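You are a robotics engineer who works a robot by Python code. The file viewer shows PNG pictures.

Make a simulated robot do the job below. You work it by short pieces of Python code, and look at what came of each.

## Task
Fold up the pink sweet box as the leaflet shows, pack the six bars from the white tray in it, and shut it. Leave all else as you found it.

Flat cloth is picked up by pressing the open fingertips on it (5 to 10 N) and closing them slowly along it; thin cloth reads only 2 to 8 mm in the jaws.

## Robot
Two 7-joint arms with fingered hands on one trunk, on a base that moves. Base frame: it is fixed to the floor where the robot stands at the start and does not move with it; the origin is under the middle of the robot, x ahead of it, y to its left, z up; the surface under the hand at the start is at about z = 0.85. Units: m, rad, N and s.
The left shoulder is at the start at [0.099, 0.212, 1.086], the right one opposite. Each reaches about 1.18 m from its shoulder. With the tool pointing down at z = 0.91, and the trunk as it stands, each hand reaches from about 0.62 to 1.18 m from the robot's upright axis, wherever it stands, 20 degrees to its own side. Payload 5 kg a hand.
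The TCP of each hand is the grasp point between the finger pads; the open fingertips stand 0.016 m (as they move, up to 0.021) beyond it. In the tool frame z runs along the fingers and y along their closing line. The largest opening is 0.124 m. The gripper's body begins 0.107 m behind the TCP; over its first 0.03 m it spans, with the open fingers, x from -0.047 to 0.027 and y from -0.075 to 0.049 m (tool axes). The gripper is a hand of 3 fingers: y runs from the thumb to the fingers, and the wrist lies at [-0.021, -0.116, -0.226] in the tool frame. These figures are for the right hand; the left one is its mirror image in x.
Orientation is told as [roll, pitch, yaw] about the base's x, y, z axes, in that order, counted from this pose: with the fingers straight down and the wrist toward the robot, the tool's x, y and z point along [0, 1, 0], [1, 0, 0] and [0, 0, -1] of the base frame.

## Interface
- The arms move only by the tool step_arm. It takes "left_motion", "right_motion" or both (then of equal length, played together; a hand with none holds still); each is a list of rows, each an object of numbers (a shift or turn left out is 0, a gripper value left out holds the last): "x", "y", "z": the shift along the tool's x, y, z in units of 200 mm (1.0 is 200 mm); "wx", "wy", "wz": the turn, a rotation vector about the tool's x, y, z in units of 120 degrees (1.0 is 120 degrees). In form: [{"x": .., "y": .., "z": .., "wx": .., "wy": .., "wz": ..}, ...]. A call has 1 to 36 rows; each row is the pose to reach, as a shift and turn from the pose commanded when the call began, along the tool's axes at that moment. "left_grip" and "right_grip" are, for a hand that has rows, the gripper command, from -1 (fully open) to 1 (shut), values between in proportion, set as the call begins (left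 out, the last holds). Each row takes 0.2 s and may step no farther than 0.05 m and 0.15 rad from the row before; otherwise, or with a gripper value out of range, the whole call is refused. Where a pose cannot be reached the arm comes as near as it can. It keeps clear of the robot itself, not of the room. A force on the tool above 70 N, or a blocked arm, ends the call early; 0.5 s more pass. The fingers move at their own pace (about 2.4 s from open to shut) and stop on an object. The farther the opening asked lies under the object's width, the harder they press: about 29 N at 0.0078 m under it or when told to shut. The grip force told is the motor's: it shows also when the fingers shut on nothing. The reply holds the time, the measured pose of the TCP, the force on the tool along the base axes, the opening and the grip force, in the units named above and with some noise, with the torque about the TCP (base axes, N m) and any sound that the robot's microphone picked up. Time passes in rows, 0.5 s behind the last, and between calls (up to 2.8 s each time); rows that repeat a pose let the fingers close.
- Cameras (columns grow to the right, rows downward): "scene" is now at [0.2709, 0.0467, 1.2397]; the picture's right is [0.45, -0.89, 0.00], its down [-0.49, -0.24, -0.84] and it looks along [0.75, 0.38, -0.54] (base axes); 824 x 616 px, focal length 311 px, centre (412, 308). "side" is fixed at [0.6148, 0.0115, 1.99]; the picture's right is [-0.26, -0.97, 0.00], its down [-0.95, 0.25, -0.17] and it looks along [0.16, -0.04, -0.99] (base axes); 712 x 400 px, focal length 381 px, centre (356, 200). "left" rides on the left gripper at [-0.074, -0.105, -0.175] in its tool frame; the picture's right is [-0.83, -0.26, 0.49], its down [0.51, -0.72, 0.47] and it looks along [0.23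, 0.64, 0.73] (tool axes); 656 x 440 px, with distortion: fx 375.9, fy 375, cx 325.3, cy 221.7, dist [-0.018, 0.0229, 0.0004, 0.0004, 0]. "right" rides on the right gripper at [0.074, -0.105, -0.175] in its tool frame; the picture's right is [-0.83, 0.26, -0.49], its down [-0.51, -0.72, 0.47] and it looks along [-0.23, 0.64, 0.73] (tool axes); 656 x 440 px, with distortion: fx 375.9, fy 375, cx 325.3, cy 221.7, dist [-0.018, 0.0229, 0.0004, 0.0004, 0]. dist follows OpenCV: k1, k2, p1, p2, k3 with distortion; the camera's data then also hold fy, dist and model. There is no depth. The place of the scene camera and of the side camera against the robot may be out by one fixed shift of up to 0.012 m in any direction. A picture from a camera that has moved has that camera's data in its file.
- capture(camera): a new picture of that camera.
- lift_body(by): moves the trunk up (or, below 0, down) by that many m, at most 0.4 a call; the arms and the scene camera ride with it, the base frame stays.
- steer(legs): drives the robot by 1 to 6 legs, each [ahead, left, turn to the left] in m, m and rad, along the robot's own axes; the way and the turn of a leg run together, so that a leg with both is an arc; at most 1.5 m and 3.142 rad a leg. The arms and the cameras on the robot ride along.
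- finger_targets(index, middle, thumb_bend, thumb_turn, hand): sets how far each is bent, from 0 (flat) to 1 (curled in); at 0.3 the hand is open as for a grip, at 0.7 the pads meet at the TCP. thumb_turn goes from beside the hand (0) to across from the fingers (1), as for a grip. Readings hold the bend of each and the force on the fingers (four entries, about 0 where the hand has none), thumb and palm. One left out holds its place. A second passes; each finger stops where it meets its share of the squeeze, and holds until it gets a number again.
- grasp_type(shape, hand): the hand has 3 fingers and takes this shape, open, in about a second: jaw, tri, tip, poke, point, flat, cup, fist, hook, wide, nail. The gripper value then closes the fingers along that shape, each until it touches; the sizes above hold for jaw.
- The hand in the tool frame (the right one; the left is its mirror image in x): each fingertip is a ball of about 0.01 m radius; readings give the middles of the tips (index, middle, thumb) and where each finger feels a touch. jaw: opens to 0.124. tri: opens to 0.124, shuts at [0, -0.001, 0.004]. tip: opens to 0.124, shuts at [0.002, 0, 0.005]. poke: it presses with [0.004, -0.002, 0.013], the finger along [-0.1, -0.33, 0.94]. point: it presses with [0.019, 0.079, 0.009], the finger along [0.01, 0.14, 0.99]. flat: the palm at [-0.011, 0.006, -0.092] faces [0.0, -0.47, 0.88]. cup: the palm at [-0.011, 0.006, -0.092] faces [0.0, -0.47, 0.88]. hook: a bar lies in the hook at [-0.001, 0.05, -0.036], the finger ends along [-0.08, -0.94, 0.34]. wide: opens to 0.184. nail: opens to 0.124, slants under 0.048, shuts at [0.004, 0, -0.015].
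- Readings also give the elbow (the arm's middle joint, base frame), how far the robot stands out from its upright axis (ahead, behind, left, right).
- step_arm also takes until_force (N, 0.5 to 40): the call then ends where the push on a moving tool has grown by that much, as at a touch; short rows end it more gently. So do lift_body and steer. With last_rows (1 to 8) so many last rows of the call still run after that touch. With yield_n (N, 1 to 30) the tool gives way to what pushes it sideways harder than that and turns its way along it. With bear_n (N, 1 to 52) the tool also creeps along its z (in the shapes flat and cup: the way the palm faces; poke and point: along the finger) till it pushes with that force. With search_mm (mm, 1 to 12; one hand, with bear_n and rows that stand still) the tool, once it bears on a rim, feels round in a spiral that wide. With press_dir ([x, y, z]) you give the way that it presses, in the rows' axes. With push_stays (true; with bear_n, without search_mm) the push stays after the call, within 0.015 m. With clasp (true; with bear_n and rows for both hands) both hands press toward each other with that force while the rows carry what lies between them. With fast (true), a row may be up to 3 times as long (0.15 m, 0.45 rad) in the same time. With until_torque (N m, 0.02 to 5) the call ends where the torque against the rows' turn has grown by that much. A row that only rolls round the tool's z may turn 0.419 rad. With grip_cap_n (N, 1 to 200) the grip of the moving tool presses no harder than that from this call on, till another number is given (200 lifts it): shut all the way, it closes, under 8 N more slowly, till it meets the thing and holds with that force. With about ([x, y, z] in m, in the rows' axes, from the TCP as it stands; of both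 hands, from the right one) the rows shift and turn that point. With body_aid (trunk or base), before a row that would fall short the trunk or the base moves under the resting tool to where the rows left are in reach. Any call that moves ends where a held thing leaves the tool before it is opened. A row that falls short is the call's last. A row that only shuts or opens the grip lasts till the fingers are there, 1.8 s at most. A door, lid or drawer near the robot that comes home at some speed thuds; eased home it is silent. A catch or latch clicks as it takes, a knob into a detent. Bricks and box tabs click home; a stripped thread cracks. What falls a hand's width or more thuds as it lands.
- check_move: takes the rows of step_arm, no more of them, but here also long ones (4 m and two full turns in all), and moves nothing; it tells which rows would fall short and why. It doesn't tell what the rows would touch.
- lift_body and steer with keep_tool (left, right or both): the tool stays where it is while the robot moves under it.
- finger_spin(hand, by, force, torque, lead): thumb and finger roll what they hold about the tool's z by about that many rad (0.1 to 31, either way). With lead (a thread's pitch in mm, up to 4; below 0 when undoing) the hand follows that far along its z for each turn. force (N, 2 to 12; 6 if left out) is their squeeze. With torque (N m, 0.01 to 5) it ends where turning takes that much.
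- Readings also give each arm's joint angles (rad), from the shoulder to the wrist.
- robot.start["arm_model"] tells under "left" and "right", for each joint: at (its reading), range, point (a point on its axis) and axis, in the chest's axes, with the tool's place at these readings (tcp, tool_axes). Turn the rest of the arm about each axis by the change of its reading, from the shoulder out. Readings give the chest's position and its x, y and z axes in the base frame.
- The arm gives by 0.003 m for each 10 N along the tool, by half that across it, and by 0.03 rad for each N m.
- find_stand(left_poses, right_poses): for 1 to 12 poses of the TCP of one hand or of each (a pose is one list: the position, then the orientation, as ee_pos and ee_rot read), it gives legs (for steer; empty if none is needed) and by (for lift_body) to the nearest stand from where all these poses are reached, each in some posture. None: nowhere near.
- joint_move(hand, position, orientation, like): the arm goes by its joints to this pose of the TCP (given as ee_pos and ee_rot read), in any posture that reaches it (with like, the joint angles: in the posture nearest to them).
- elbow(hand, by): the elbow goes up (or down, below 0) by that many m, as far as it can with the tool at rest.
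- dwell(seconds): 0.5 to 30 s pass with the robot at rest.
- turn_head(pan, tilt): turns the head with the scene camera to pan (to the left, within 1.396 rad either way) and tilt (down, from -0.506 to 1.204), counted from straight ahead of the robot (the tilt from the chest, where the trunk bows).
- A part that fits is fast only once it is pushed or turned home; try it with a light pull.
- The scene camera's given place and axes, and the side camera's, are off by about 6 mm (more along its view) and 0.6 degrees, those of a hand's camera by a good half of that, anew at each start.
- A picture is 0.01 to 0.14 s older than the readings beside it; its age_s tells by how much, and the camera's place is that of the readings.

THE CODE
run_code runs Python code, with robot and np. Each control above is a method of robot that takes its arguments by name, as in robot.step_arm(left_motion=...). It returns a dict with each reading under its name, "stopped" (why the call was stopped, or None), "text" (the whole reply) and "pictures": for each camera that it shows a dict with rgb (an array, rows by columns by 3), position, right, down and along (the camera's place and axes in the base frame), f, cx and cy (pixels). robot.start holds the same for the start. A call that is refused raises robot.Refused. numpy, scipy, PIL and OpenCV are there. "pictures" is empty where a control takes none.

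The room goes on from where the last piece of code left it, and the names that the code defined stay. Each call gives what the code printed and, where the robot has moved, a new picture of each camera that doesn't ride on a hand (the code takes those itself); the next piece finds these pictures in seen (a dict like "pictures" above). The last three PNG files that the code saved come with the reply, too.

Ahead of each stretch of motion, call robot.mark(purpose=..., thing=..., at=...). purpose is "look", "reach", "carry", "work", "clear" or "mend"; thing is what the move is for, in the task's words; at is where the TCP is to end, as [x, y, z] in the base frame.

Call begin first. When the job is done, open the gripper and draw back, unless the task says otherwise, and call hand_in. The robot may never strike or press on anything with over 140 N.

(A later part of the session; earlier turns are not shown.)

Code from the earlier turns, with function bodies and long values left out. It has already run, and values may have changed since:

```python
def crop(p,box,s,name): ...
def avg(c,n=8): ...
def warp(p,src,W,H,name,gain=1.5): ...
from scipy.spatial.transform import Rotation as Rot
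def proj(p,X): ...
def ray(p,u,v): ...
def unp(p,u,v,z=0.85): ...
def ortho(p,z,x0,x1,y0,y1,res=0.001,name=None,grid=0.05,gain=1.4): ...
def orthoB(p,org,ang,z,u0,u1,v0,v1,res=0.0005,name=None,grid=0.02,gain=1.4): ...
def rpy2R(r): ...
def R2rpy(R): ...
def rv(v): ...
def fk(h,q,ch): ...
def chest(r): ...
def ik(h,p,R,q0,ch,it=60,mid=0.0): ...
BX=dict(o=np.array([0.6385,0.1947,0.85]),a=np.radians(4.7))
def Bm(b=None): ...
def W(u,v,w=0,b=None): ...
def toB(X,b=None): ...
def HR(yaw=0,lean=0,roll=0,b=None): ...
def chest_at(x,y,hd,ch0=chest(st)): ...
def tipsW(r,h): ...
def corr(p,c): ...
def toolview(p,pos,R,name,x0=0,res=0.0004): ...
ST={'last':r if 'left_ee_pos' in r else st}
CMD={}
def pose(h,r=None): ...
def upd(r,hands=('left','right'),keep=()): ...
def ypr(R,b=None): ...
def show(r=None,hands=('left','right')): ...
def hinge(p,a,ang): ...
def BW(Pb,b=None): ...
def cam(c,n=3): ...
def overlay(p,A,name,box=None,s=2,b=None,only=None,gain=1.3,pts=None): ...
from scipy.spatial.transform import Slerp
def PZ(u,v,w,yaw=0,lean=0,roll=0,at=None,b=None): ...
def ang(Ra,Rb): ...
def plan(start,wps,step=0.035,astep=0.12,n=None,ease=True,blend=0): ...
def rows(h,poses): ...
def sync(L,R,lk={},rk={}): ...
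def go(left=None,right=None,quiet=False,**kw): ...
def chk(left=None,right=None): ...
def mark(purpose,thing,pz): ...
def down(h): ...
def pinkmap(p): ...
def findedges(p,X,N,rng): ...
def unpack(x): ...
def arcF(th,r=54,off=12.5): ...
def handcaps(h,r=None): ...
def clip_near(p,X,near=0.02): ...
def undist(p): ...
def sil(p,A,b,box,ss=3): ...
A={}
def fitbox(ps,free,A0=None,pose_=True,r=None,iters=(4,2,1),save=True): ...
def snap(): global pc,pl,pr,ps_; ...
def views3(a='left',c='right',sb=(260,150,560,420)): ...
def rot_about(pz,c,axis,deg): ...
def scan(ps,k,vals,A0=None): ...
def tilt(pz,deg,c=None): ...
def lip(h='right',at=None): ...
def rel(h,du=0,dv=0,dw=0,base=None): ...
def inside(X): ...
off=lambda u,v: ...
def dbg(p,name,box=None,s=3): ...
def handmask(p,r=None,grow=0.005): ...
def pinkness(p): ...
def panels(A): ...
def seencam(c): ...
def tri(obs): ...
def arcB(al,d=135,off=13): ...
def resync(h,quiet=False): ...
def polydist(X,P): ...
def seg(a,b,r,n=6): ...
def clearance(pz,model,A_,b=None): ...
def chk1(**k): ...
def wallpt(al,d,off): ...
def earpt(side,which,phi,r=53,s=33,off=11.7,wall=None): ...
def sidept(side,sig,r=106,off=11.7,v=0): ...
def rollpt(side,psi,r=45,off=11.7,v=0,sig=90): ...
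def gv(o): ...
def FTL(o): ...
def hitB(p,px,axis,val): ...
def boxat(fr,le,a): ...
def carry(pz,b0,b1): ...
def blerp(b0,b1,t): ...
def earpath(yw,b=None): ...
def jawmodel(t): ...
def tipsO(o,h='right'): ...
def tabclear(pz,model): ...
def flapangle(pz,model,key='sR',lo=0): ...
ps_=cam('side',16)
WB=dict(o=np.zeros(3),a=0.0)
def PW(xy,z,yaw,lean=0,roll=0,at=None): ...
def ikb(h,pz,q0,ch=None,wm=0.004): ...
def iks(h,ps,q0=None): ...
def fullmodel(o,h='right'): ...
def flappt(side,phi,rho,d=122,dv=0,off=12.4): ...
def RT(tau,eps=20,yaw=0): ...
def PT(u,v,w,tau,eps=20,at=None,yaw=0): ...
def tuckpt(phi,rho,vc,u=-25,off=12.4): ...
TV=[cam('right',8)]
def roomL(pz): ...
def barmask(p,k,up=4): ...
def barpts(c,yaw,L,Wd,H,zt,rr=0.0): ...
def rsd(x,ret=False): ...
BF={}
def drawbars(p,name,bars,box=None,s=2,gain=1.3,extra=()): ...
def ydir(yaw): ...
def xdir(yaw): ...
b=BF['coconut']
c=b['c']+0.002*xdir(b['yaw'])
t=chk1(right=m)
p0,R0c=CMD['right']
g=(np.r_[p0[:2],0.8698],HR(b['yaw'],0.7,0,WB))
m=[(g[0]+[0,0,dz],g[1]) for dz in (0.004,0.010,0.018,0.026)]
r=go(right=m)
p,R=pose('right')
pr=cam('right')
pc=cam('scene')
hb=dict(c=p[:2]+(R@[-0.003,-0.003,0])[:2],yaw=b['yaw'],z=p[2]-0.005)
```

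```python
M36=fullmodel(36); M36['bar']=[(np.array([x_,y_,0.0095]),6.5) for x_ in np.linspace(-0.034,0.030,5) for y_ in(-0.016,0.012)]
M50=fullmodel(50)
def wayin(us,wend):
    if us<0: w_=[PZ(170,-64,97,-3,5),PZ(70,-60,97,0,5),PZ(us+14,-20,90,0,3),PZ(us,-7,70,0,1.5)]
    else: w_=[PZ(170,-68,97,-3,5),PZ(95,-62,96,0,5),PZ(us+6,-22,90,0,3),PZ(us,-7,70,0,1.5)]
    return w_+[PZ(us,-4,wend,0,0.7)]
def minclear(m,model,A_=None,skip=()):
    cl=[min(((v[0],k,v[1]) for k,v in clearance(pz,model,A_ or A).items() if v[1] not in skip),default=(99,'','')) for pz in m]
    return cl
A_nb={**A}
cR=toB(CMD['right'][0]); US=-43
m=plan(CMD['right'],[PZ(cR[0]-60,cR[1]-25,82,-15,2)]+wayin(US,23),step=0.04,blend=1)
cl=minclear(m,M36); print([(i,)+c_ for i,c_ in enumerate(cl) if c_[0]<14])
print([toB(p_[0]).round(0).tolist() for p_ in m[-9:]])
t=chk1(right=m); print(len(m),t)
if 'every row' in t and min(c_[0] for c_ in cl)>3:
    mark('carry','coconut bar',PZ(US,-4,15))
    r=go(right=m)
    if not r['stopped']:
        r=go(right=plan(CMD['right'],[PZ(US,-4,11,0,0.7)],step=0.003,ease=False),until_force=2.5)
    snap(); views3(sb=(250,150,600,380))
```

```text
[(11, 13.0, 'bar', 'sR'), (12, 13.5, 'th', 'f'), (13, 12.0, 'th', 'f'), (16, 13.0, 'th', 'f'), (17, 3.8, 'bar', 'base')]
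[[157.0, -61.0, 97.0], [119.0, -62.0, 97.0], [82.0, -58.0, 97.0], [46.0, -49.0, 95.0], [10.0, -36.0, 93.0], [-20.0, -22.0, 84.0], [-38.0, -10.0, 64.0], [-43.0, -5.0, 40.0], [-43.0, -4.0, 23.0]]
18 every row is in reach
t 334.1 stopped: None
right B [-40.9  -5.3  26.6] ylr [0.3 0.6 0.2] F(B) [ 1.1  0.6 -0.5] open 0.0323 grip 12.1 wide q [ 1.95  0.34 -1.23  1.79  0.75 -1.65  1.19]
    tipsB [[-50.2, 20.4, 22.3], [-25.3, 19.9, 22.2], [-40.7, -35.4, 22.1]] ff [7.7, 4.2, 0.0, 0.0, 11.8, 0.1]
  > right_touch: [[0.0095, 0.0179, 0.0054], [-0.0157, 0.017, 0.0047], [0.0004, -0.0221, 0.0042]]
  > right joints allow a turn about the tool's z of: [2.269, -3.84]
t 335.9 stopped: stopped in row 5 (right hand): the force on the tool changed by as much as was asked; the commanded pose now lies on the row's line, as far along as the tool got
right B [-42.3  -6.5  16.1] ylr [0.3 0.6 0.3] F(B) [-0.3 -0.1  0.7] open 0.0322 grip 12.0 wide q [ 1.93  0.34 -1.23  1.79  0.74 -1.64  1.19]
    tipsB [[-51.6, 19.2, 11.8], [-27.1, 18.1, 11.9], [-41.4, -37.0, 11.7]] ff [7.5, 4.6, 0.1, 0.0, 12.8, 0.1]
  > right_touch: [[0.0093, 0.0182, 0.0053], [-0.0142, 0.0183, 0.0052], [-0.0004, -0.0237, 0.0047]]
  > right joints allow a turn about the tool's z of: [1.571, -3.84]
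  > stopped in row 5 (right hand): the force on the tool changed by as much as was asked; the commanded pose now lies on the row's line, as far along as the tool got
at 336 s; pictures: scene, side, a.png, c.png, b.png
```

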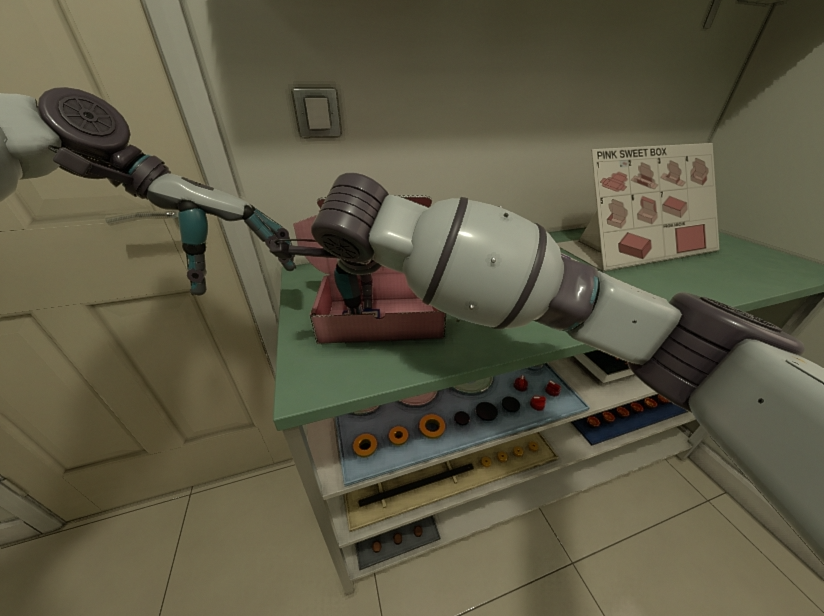

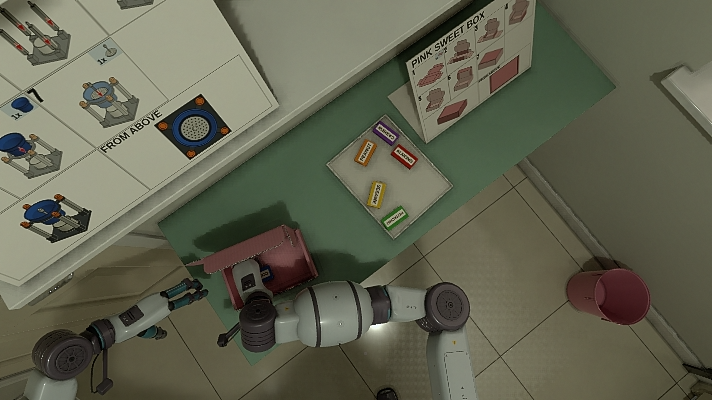

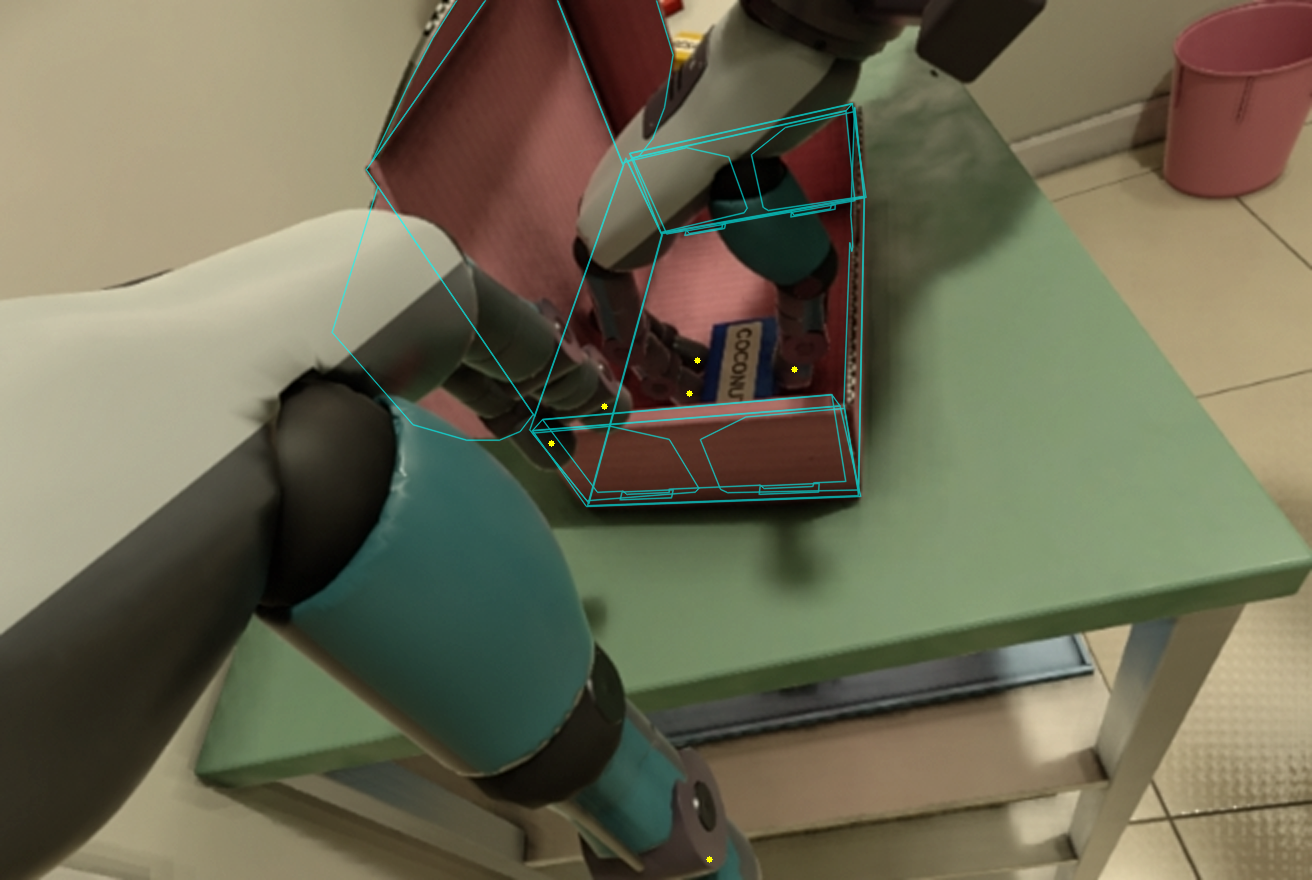

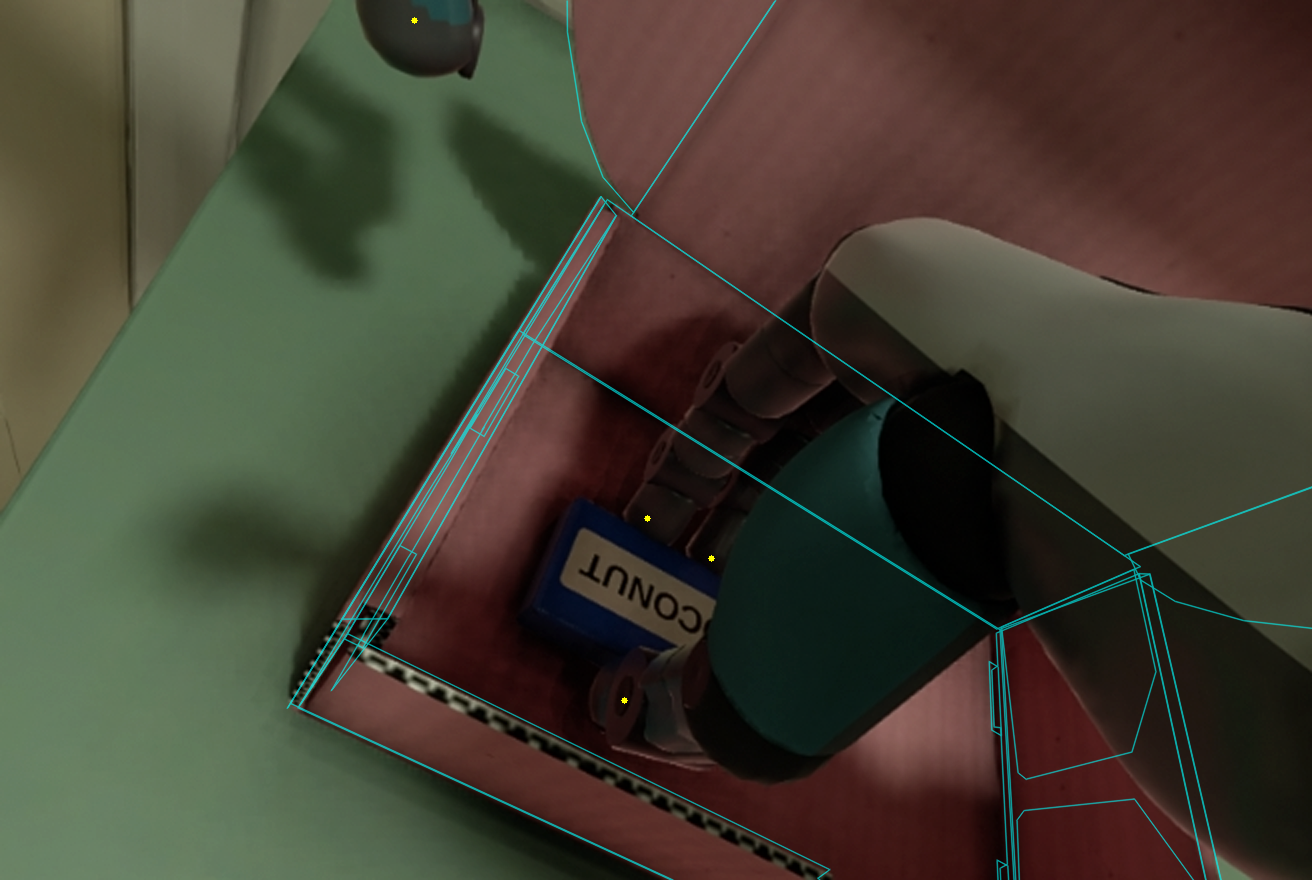

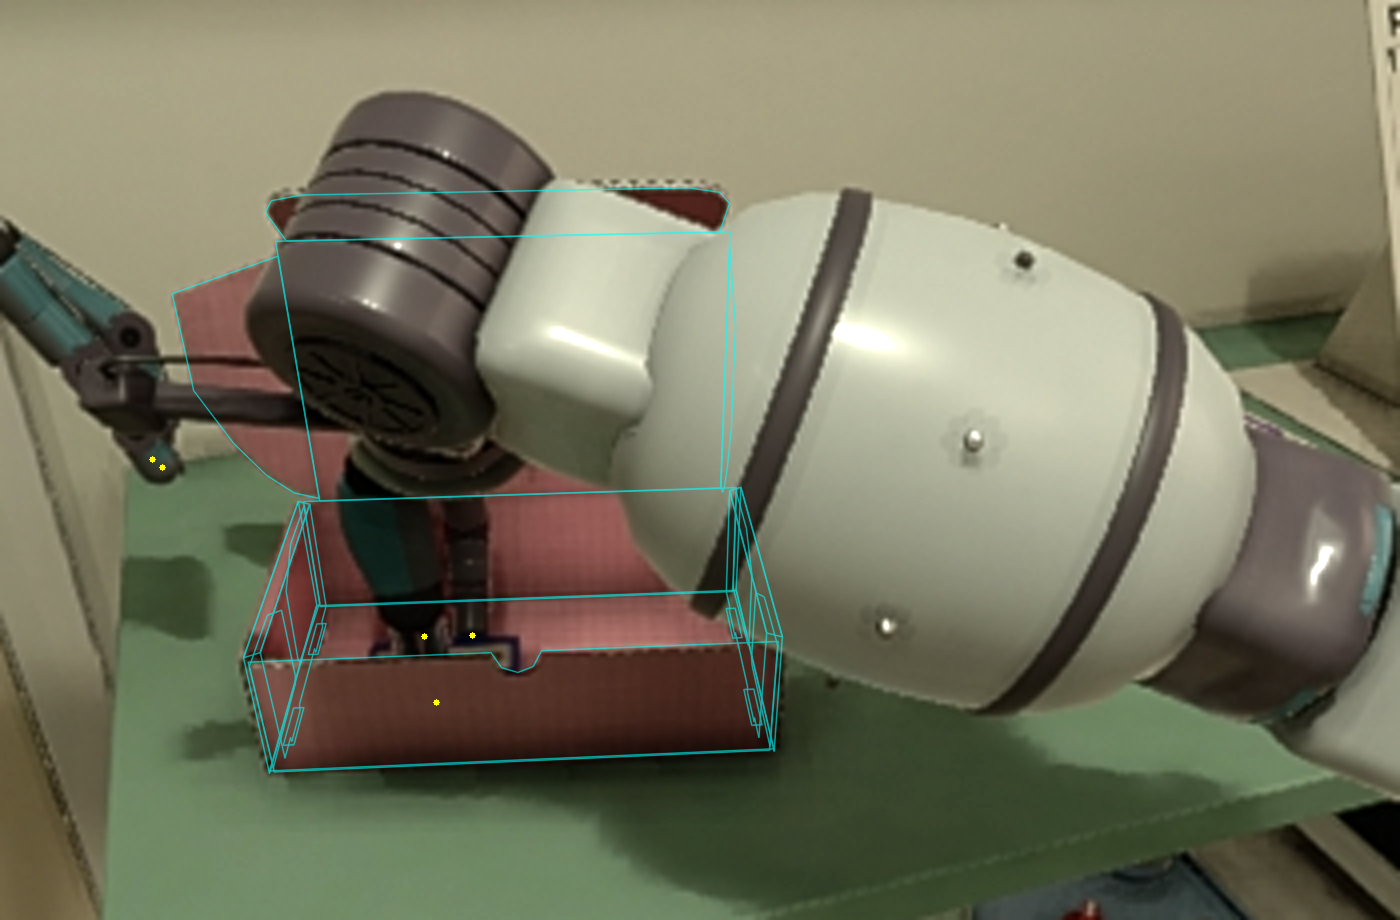

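```python
OPB=47; GO=1-2*OPB/184
def wayout(us,v0,w0):
    if us<0: return [PZ(us,v0,w0+18,0,1),PZ(us,-8,72,0,1.5),PZ(us+14,-22,91,0,3),PZ(70,-64,97,0,5),PZ(170,-68,97,0,5)]
    return [PZ(us,v0,w0+18,0,1),PZ(us,-8,72,0,1.5),PZ(us+6,-26,91,0,3),PZ(95,-68,96,0,5),PZ(175,-72,97,0,5)]
def fetch(k,off=(0.002,0),zpre=0.8775,via=None,dyaw=0,lean=0.7):
    b=BF[k]; yw=b['yaw']+dyaw; c=b['c']+off[0]*xdir(yw)+off[1]*ydir(yw); resync('right',True); c0=toB(CMD['right'][0])
    wo=wayout(*c0); a0=np.degrees(BX['a']); e=wo[-1][0][:2]
    mid=PW(0.25*e+0.75*c,0.935,a0+(yw-a0)*0.8,2)
    m=plan(CMD['right'],wo+(via or [mid])+[PW(c,0.905,yw,lean),PW(c,zpre,yw,lean)],step=0.04,astep=0.13,blend=1)
    cl=minclear(m,M50,skip=('base',)); print('near',[(i,)+c_ for i,c_ in enumerate(cl) if c_[0]<8])
    t=chk1(right=m); print(len(m),t)
    if 'every row' not in t or min(c_[0] for c_ in cl)<1.5: return None
    mark('clear',ST['bar']+' bar',m[8]); r=go(right=[CMD['right']]*2,right_grip=GO,quiet=True) if False else None
    mark('reach',k+' bar',PW(c,0.871,yw))
    r=go(right=[CMD['right']]*2+m,right_grip=GO,quiet=True); print('pre',r['stopped'],r['right_ee_pos'],r['right_opening'],r['right_force'])
    ST['bar']=k; ST['c']=c; ST['yw']=yw
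    return r
def take(lean=0.7,c=None):
    c=ST['c'] if c is None else c; yw=ST['yw']
    r=go(right=plan(CMD['right'],[PW(c,0.866,yw,lean)],step=0.0035,ease=False),until_force=2.5,quiet=True); z=r['right_ee_pos'][2]; print('touch',r['stopped'] is not None,r['right_ee_pos'],r['right_force'],r['right_touch'])
    if not r['stopped'] or z>0.8735: return None
    resync('right',True); g=(np.r_[c,min(z-0.001,0.8705)],HR(yw,lean,0,WB))
    r=go(right=[g]*3,right_grip=1,grip_cap_n=12); return r
ST['bar']='coconut'; PLACED={'coconut':toB(pose('right')[0])}
r=fetch('sesame')
if r and not r['stopped']: r=take()
pr=cam('right'); pl=cam('left'); drawbars(pr,'a.png',[BF['sesame']],s=2); overlay(pl,A,'b.png')
```

```text
near [(0, 6.2, 'th', 'f'), (2, 7.4, 'th', 'f')]
18 every row is in reach
pre None [0.7905, -0.0934, 0.8858] 0.0457 [-0.5, -0.6, -0.4]
touch True [0.7929, -0.0935, 0.8709] [-0.5, 0.5, 0.3] [None, None, [0.006, -0.0397, 0.017]]
t 344.6 stopped: None
right B [362.5  79.4  18.9] ylr [51.8  0.7  0.4] F(B) [1.1 0.6 1.2] open 0.0341 grip 11.9 wide q [ 1.86  0.82 -0.96  1.33  1.6  -1.3  -0.57]
    tipsB [[337.5, 90.6, 13.8], [351.6, 107.4, 14.5], [386.5, 60.5, 14.6]] ff [6.9, 2.8, 0.0, 0.0, 11.6, 0.0]
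  > right_touch: [[0.0084, 0.0183, 0.0047], [-0.0147, 0.018, 0.0054], [0.0008, -0.0238, 0.0066]]
  > right joints allow a turn about the tool's z of: [3.84, -1.396]
at 345 s; pictures: scene, side, a.png, b.png
```

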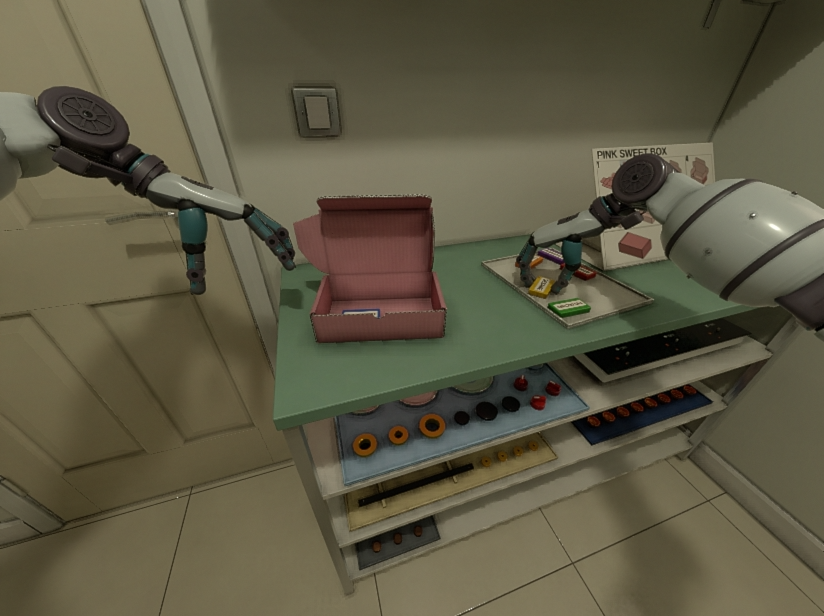

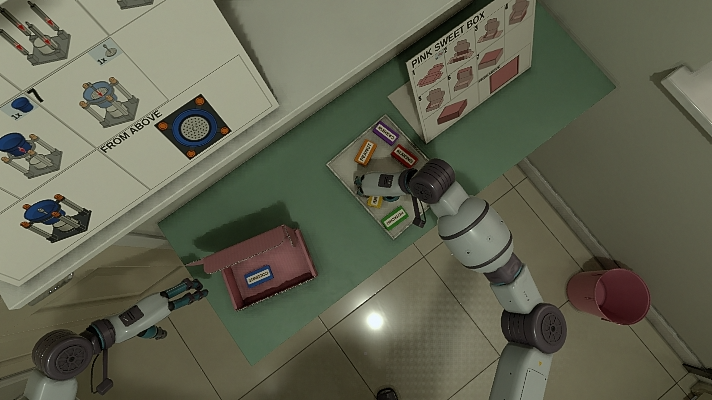

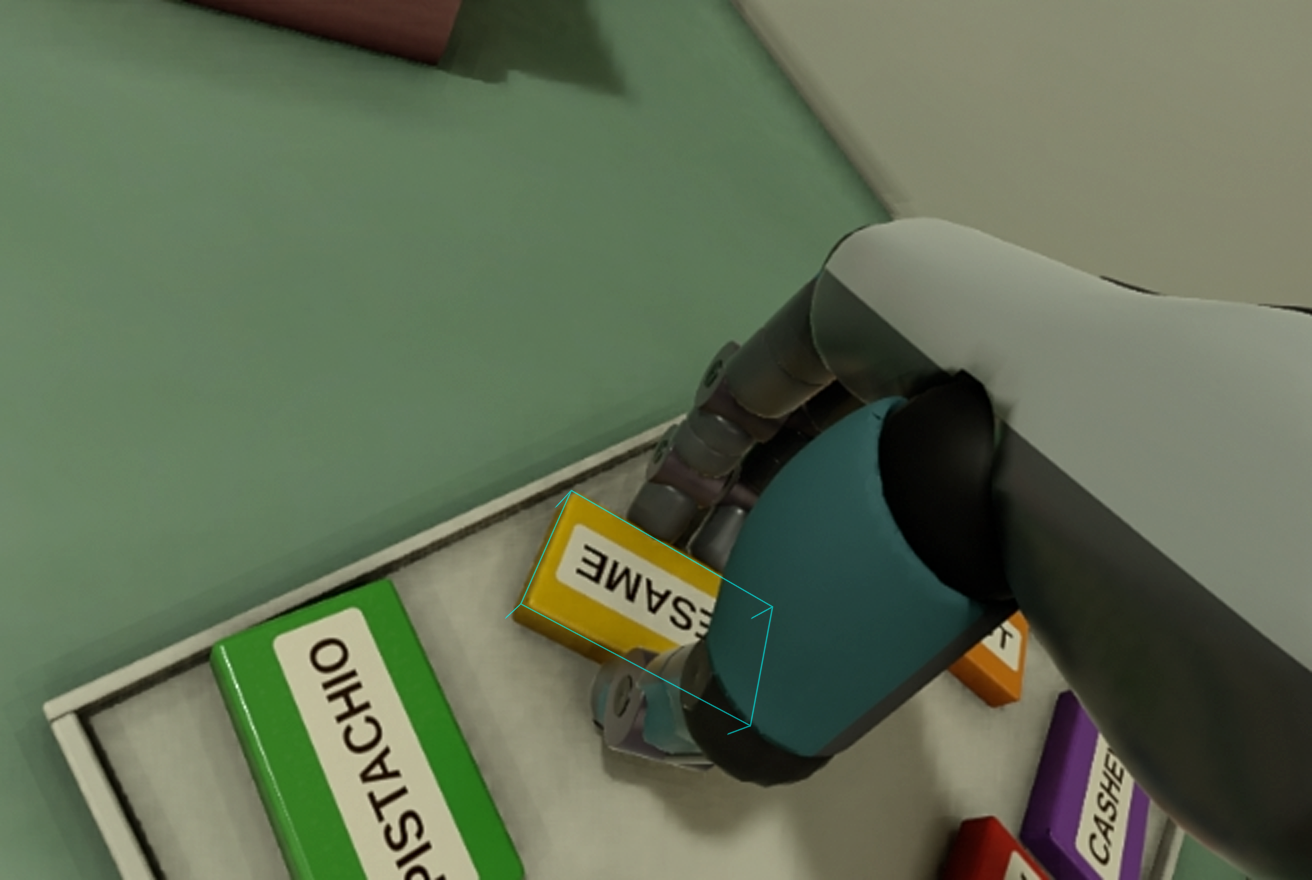

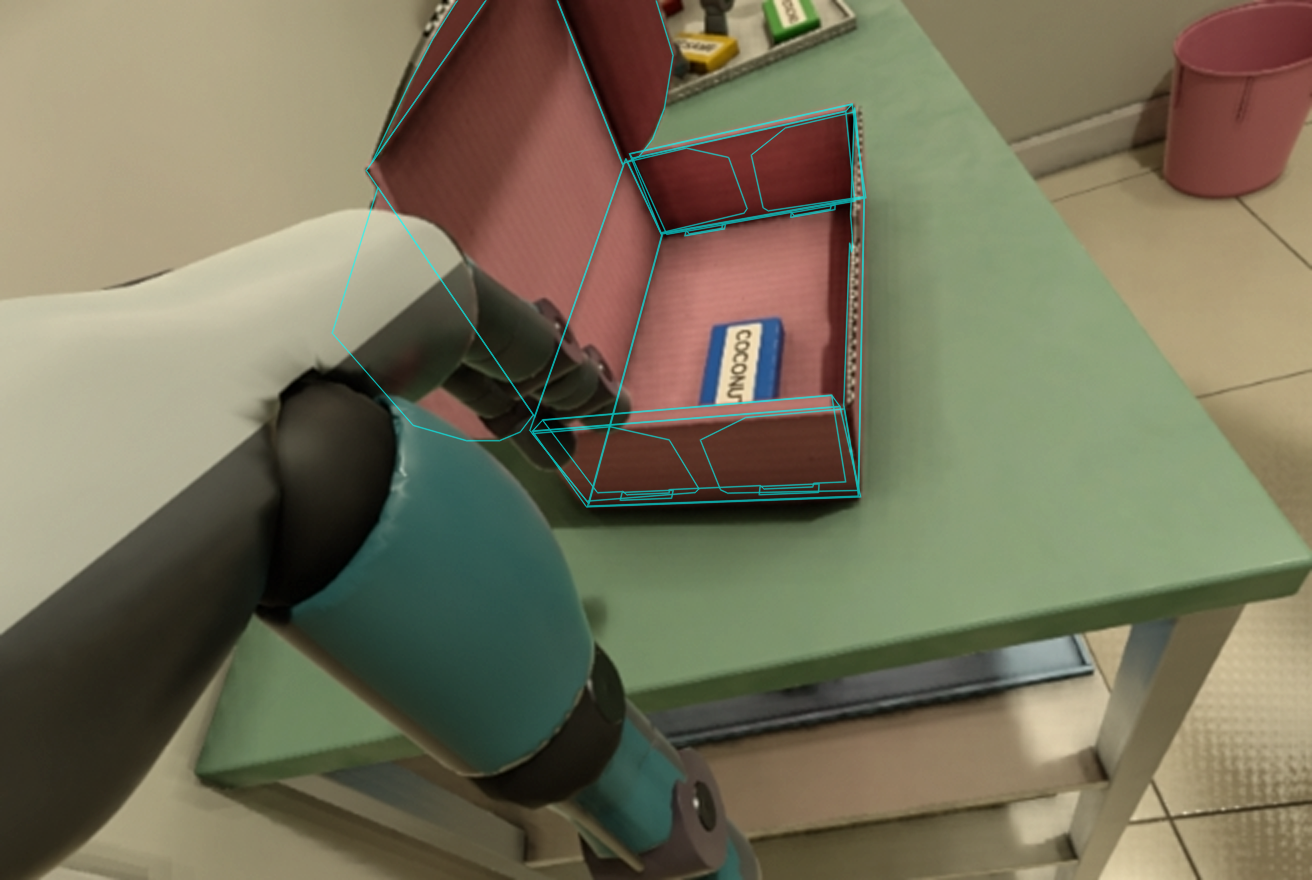

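```python
TV.append(pr); ortho(pr,0.8595,0.64,0.80,-0.22,-0.04,res=0.00015,name='c.png',gain=1.4,grid=0.02)
def deliver(us,layer,via=None):
    resync('right',True); p0,Rg=CMD['right']; a0=np.degrees(BX['a']); wt=15.5+11.7*layer
    wi=wayin(us,wt+7); e=wi[0][0][:2]; yw=ST['yw']
    lift=[(p0+[0,0,0.014],Rg)]+(via or [PW(0.8*p0[:2]+0.2*e,0.925,a0+(yw-a0)*0.85,2)])
    m=[(p0+[0,0,0.004],Rg)]+plan((p0+[0,0,0.004],Rg),lift+wi,step=0.036,astep=0.115,blend=1)
    cl=minclear(m,M36,skip=('base',)); print('near',[(i,)+c_ for i,c_ in enumerate(cl) if c_[0]<10])
    t=chk1(right=m); print(len(m),t)
    if 'every row' not in t or min(c_[0] for c_ in cl)<4: return None
    mark('carry',ST['bar']+' bar',PZ(us,-4,wt))
    r=go(right=m,quiet=True); print('over',r['stopped'],toB(r['right_ee_pos']).round(1),r['right_opening'],r['right_force'])
    if r['stopped']: return r
    resync('right',True)
    r=go(right=plan(CMD['right'],[PZ(us,-4,wt-4,0,0.7)],step=0.0035,ease=False),until_force=2.5); PLACED[ST['bar']]=toB(pose('right')[0]); return r
r=deliver(43,0)
pr=cam('right'); pl=cam('left'); overlay(pr,None,'a.png',gain=1.8); overlay(pl,A,'b.png')
```

```text
near [(13, 4.3, 'mid', 'dR')]
18 every row is in reach
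over None [40.7  0.8 19.1] 0.0331 [0.6, 0.7, -0.6]
t 349.9 stopped: stopped in row 3 (right hand): the force on the tool changed by as much as was asked; the commanded pose now lies on the row's line, as far along as the tool got
right B [43.6 -0.8 16.7] ylr [-0.4  1.  -0.1] F(B) [-0.4  0.1  1. ] open 0.033 grip 12.3 wide q [ 1.91  0.5  -1.19  1.86  0.76 -1.61  1.13]
    tipsB [[34.8, 23.7, 13.0], [59.8, 25.0, 12.0], [43.4, -30.5, 12.4]] ff [8.2, 3.9, 0.1, 0.0, 12.4, 0.1]
  > right_touch: [[0.0096, 0.0186, 0.0047], [-0.0153, 0.0181, 0.0052], [0.0006, -0.0222, 0.0041]]
  > right joints allow a turn about the tool's z of: [2.269, -3.84]
  > stopped in row 3 (right hand): the force on the tool changed by as much as was asked; the commanded pose now lies on the row's line, as far along as the tool got
at 350 s; pictures: scene, side, c.png, a.png, b.png
```

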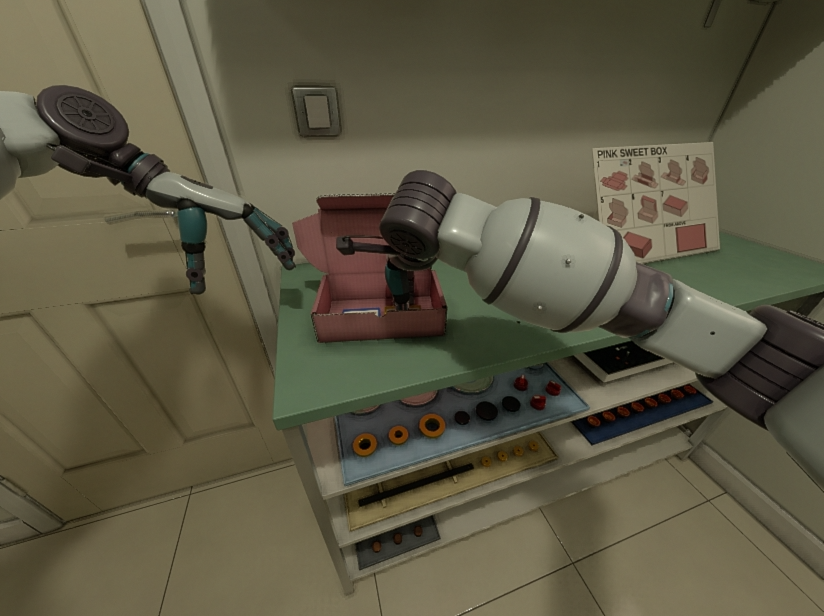

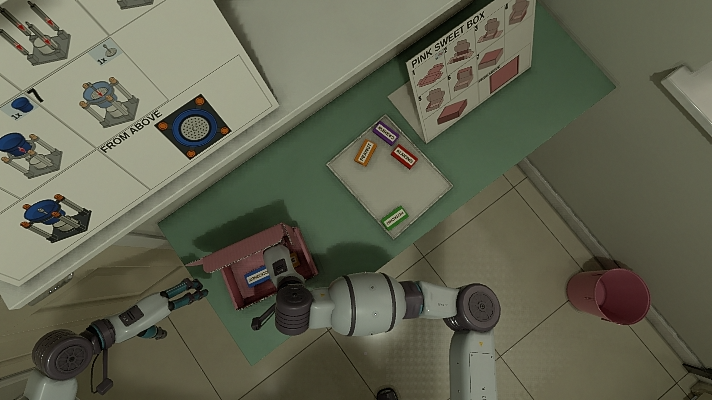

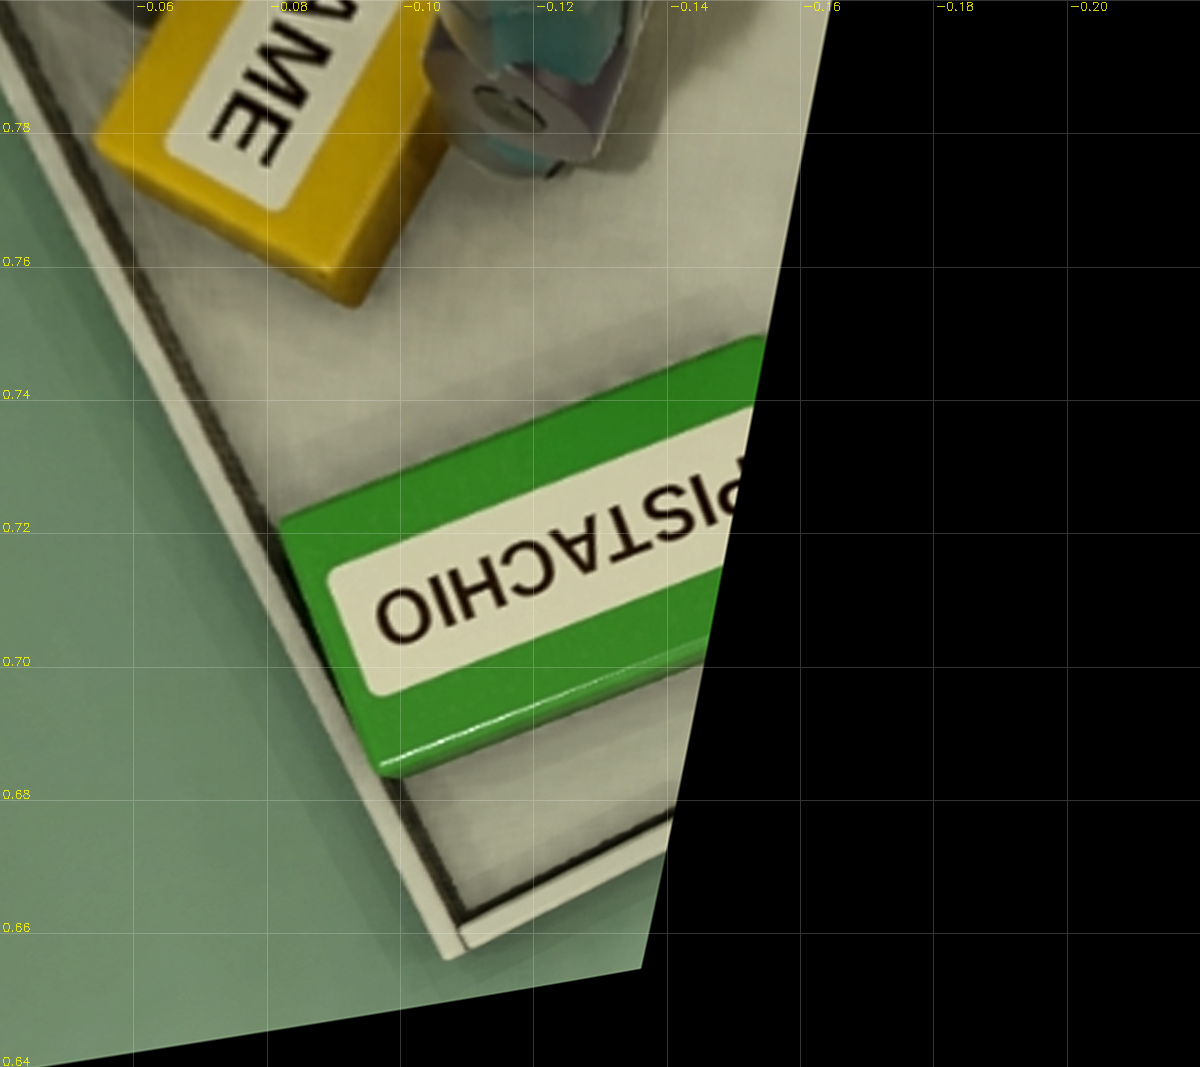

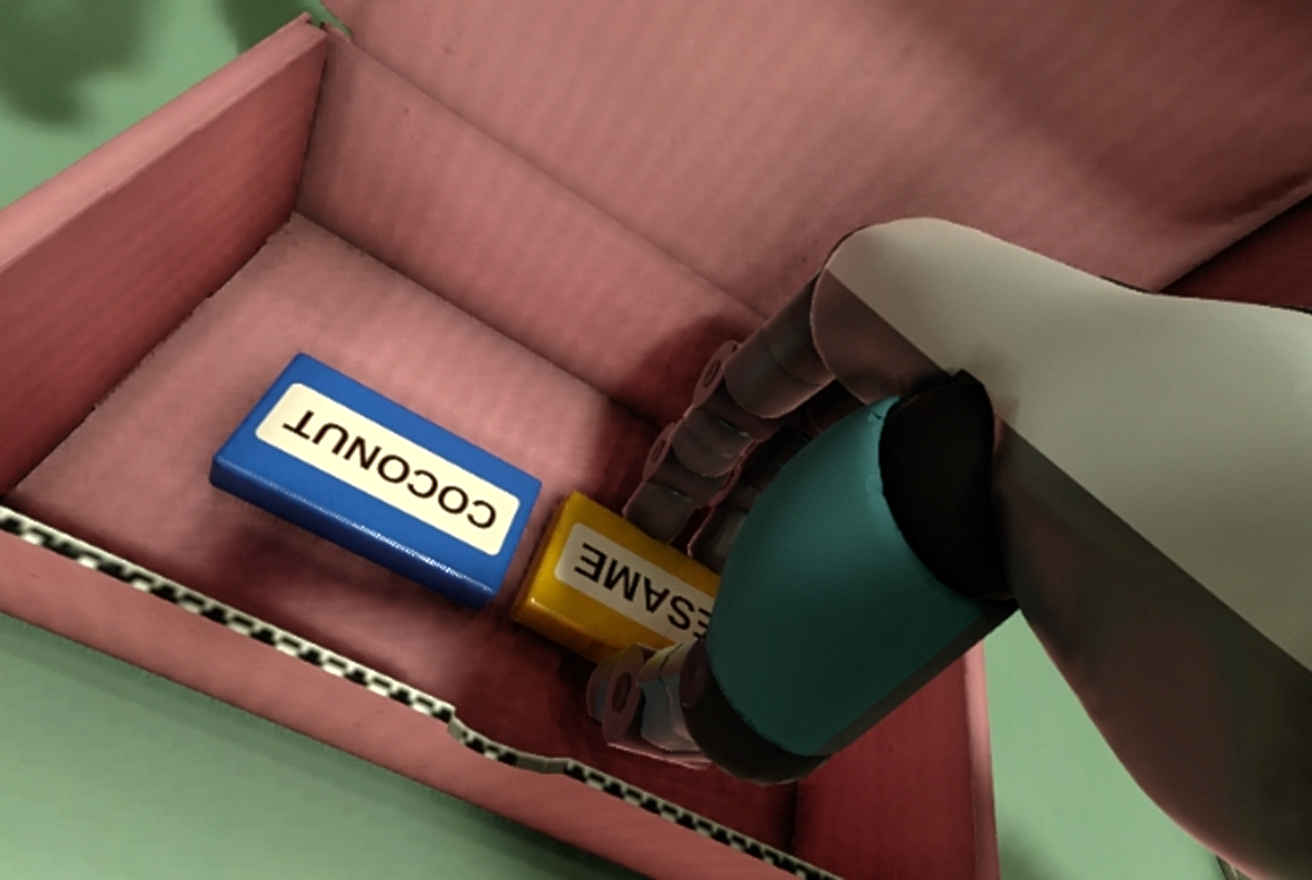

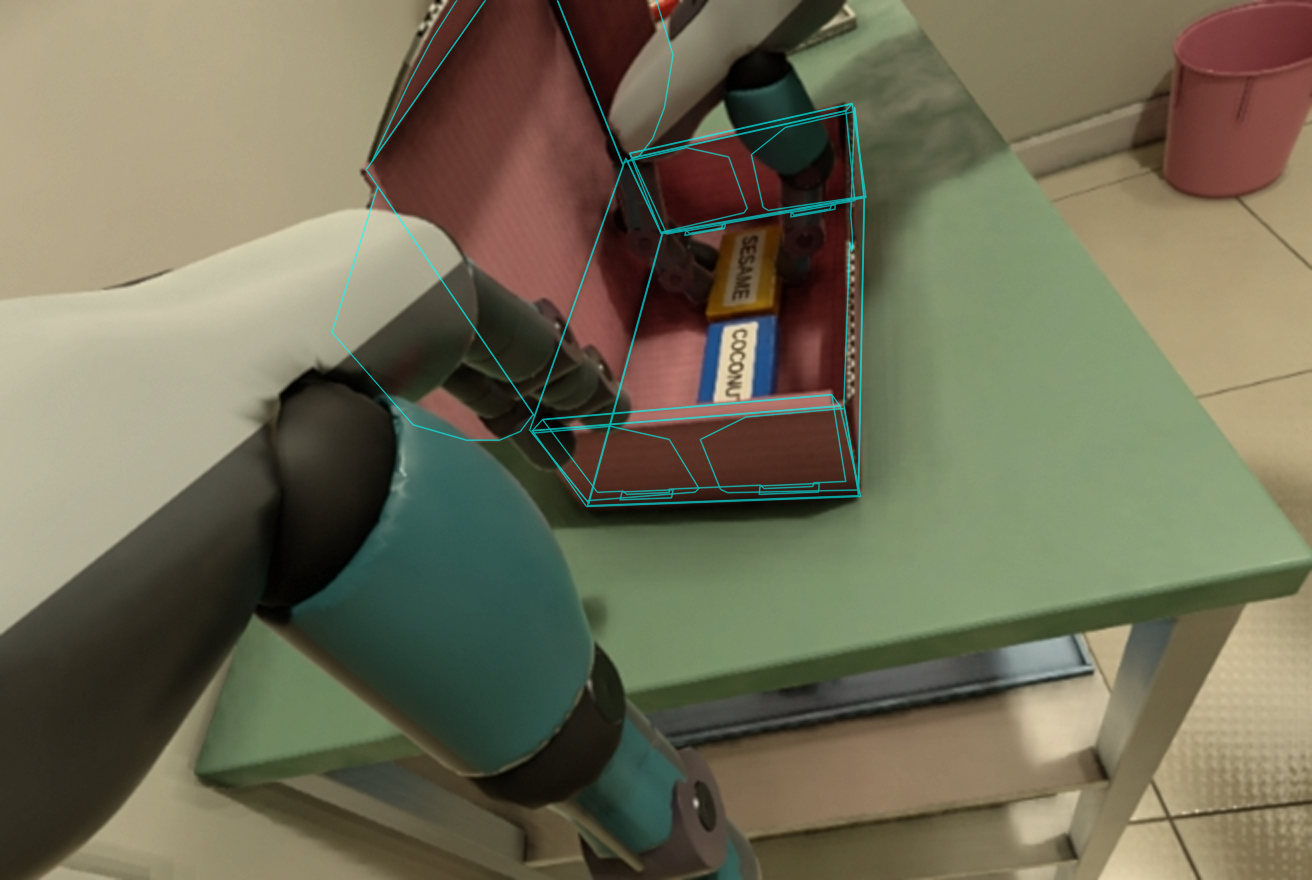

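```python
Bold=dict(BX); snap(); fitbox([pl,pr,pc,ps_],['lid','tuck','dR']); show(hands=['right'])
def plan2(start,wps,steps,astep=0.115,blend=1):
    ps=[start]+list(wps)
    d=np.array([max(np.linalg.norm(b_[0]-a_[0])/s_,ang(a_[1],b_[1])/astep,1e-6) for a_,b_,s_ in zip(ps[:-1],ps[1:],steps)])
    s=np.r_[0,np.cumsum(d)]; n=int(np.ceil(s[-1]+1)); w=np.ones(n); w[0]=w[-1]=0.55
    t=np.clip(np.cumsum(w)/w.sum()*s[-1],0,s[-1]); X=np.array([p_[0] for p_ in ps])
    Pp=np.array([np.interp(t,s,X[:,k]) for k in range(3)]).T; Rs=Slerp(s,Rot.from_matrix([p_[1] for p_ in ps]))(t).as_matrix()
    for _ in range(blend):
        Q=np.vstack([start[0],Pp]); Pp[:-1]=0.25*Q[:-2]+0.5*Q[1:-1]+0.25*Q[2:]
    return list(zip(Pp,Rs))
def wayin(us,wend,vs=-6):
    return [PZ(175,-84,98,0,5),PZ(75,-80,98,0,5),PZ(us+(22 if us<0 else 2),-36,96,0,4),PZ(us,vs-4,82,0,2),PZ(us,vs,55,0,1),PZ(us,vs,wend,0,0.7)],[0.04,0.035,0.03,0.02,0.018,0.012]
def wayout(us,v0,w0):
    return [PZ(us,(v0-6)/2,w0+18,0,1),PZ(us,-8,78,0,2),PZ(us+(22 if us<0 else 2),-38,98,0,4),PZ(75,-84,98,0,5),PZ(175,-88,98,0,5)],[0.012,0.022,0.025,0.032,0.04]
def fetch(k,off=(0.002,0),zpre=0.879,dyaw=0,lean=0.7):
    b=BF[k]; yw=b['yaw']+dyaw; c=b['c']+off[0]*xdir(yw)+off[1]*ydir(yw); resync('right',True); c0=toB(CMD['right'][0])
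    wo,so=wayout(*c0); a0=np.degrees(BX['a']); e=wo[-1][0][:2]
    mid=PW(0.2*e+0.8*c,0.935,a0+(yw-a0)*0.92,2)
    m=plan2(CMD['right'],wo+[mid,PW(c,0.905,yw,lean),PW(c,zpre,yw,lean)],so+[0.04,0.026,0.013])
    cl=minclear(m,M50,skip=('base',)); print('near',[(i,)+c_ for i,c_ in enumerate(cl) if c_[0]<10])
    t=chk1(right=m); print(len(m),t)
    if 'every row' not in t or min(c_[0] for c_ in cl)<2: return None
    mark('reach',k+' bar',PW(c,0.871,yw))
    r=go(right=[CMD['right']]*2+m,right_grip=GO,quiet=True); print('pre',r['stopped'],r['right_ee_pos'],'want',c.round(4),r['right_opening'],r['right_force'])
    ST['bar']=k; ST['c']=c; ST['yw']=yw; resync('right',True)
    return r
def deliver(us,layer,vs=-6):
    resync('right',True); p0,Rg=CMD['right']; a0=np.degrees(BX['a']); wt=15.5+11.7*layer
    wi,si=wayin(us,wt+7,vs); e=wi[0][0][:2]; yw=ST['yw']
    lift=[(p0+[0,0,0.014],Rg),PW(0.82*p0[:2]+0.18*e,0.925,a0+(yw-a0)*0.85,2)]
    m=plan2((p0,Rg),lift+wi,[0.008,0.028]+si)
    cl=minclear(m,M36,skip=('base',)); print('near',[(i,)+c_ for i,c_ in enumerate(cl) if c_[0]<12])
    t=chk1(right=m); print(len(m),t)
    if 'every row' not in t or min(c_[0] for c_ in cl)<6: return None
    mark('carry',ST['bar']+' bar',PZ(us,vs,wt))
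    r=go(right=m,quiet=True); print('over',r['stopped'],toB(r['right_ee_pos']).round(1),r['right_opening'],r['right_force'])
    if r['stopped']: return r
    resync('right',True)
    r=go(right=plan(CMD['right'],[PZ(us,vs,wt-4,0,0.7)],step=0.0035,ease=False),until_force=2.5); PLACED[ST['bar']]=toB(pose('right')[0]); return r
RIM=np.array([(0.6617,-0.1093,0.8595),(0.926,0.0234,0.8595),(1.03,-0.186,0.8595),(0.7654,-0.3186,0.8595)])
print(np.degrees(BX['a']-Bold['a']),BX['o']-Bold['o'])
views3(sb=(250,150,600,380))
```

```text
shift [0.1 3.9] turn 1.24 {'lid': 3.8, 'tuck': 55.0, 'dR': 71.9} info [4.51 5.47 2.33 4.22 1.71 0.02]
t 349.9 stopped: stopped in row 3 (right hand): the force on the tool changed by as much as was asked; the commanded pose now lies on the row's line, as far along as the tool got
right B [43.4 -5.7 16.7] ylr [-1.7  1.  -0.1] F(B) [-0.4  0.1  1. ] open 0.033 grip 12.3 wide q [ 1.91  0.5  -1.19  1.86  0.76 -1.61  1.13]
    tipsB [[35.1, 19.1, 13.0], [60.2, 19.9, 12.0], [42.6, -35.3, 12.4]] ff [8.2, 3.9, 0.1, 0.0, 12.4, 0.1]
  > right_touch: [[0.0096, 0.0186, 0.0047], [-0.0153, 0.0181, 0.0052], [0.0006, -0.0222, 0.0041]]
  > right joints allow a turn about the tool's z of: [2.269, -3.84]
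  > stopped in row 3 (right hand): the force on the tool changed by as much as was asked; the commanded pose now lies on the row's line, as far along as the tool got
1.2426689149403136 [0.004 0.    0.   ]
at 350 s; pictures: a.png, c.png, b.png
```

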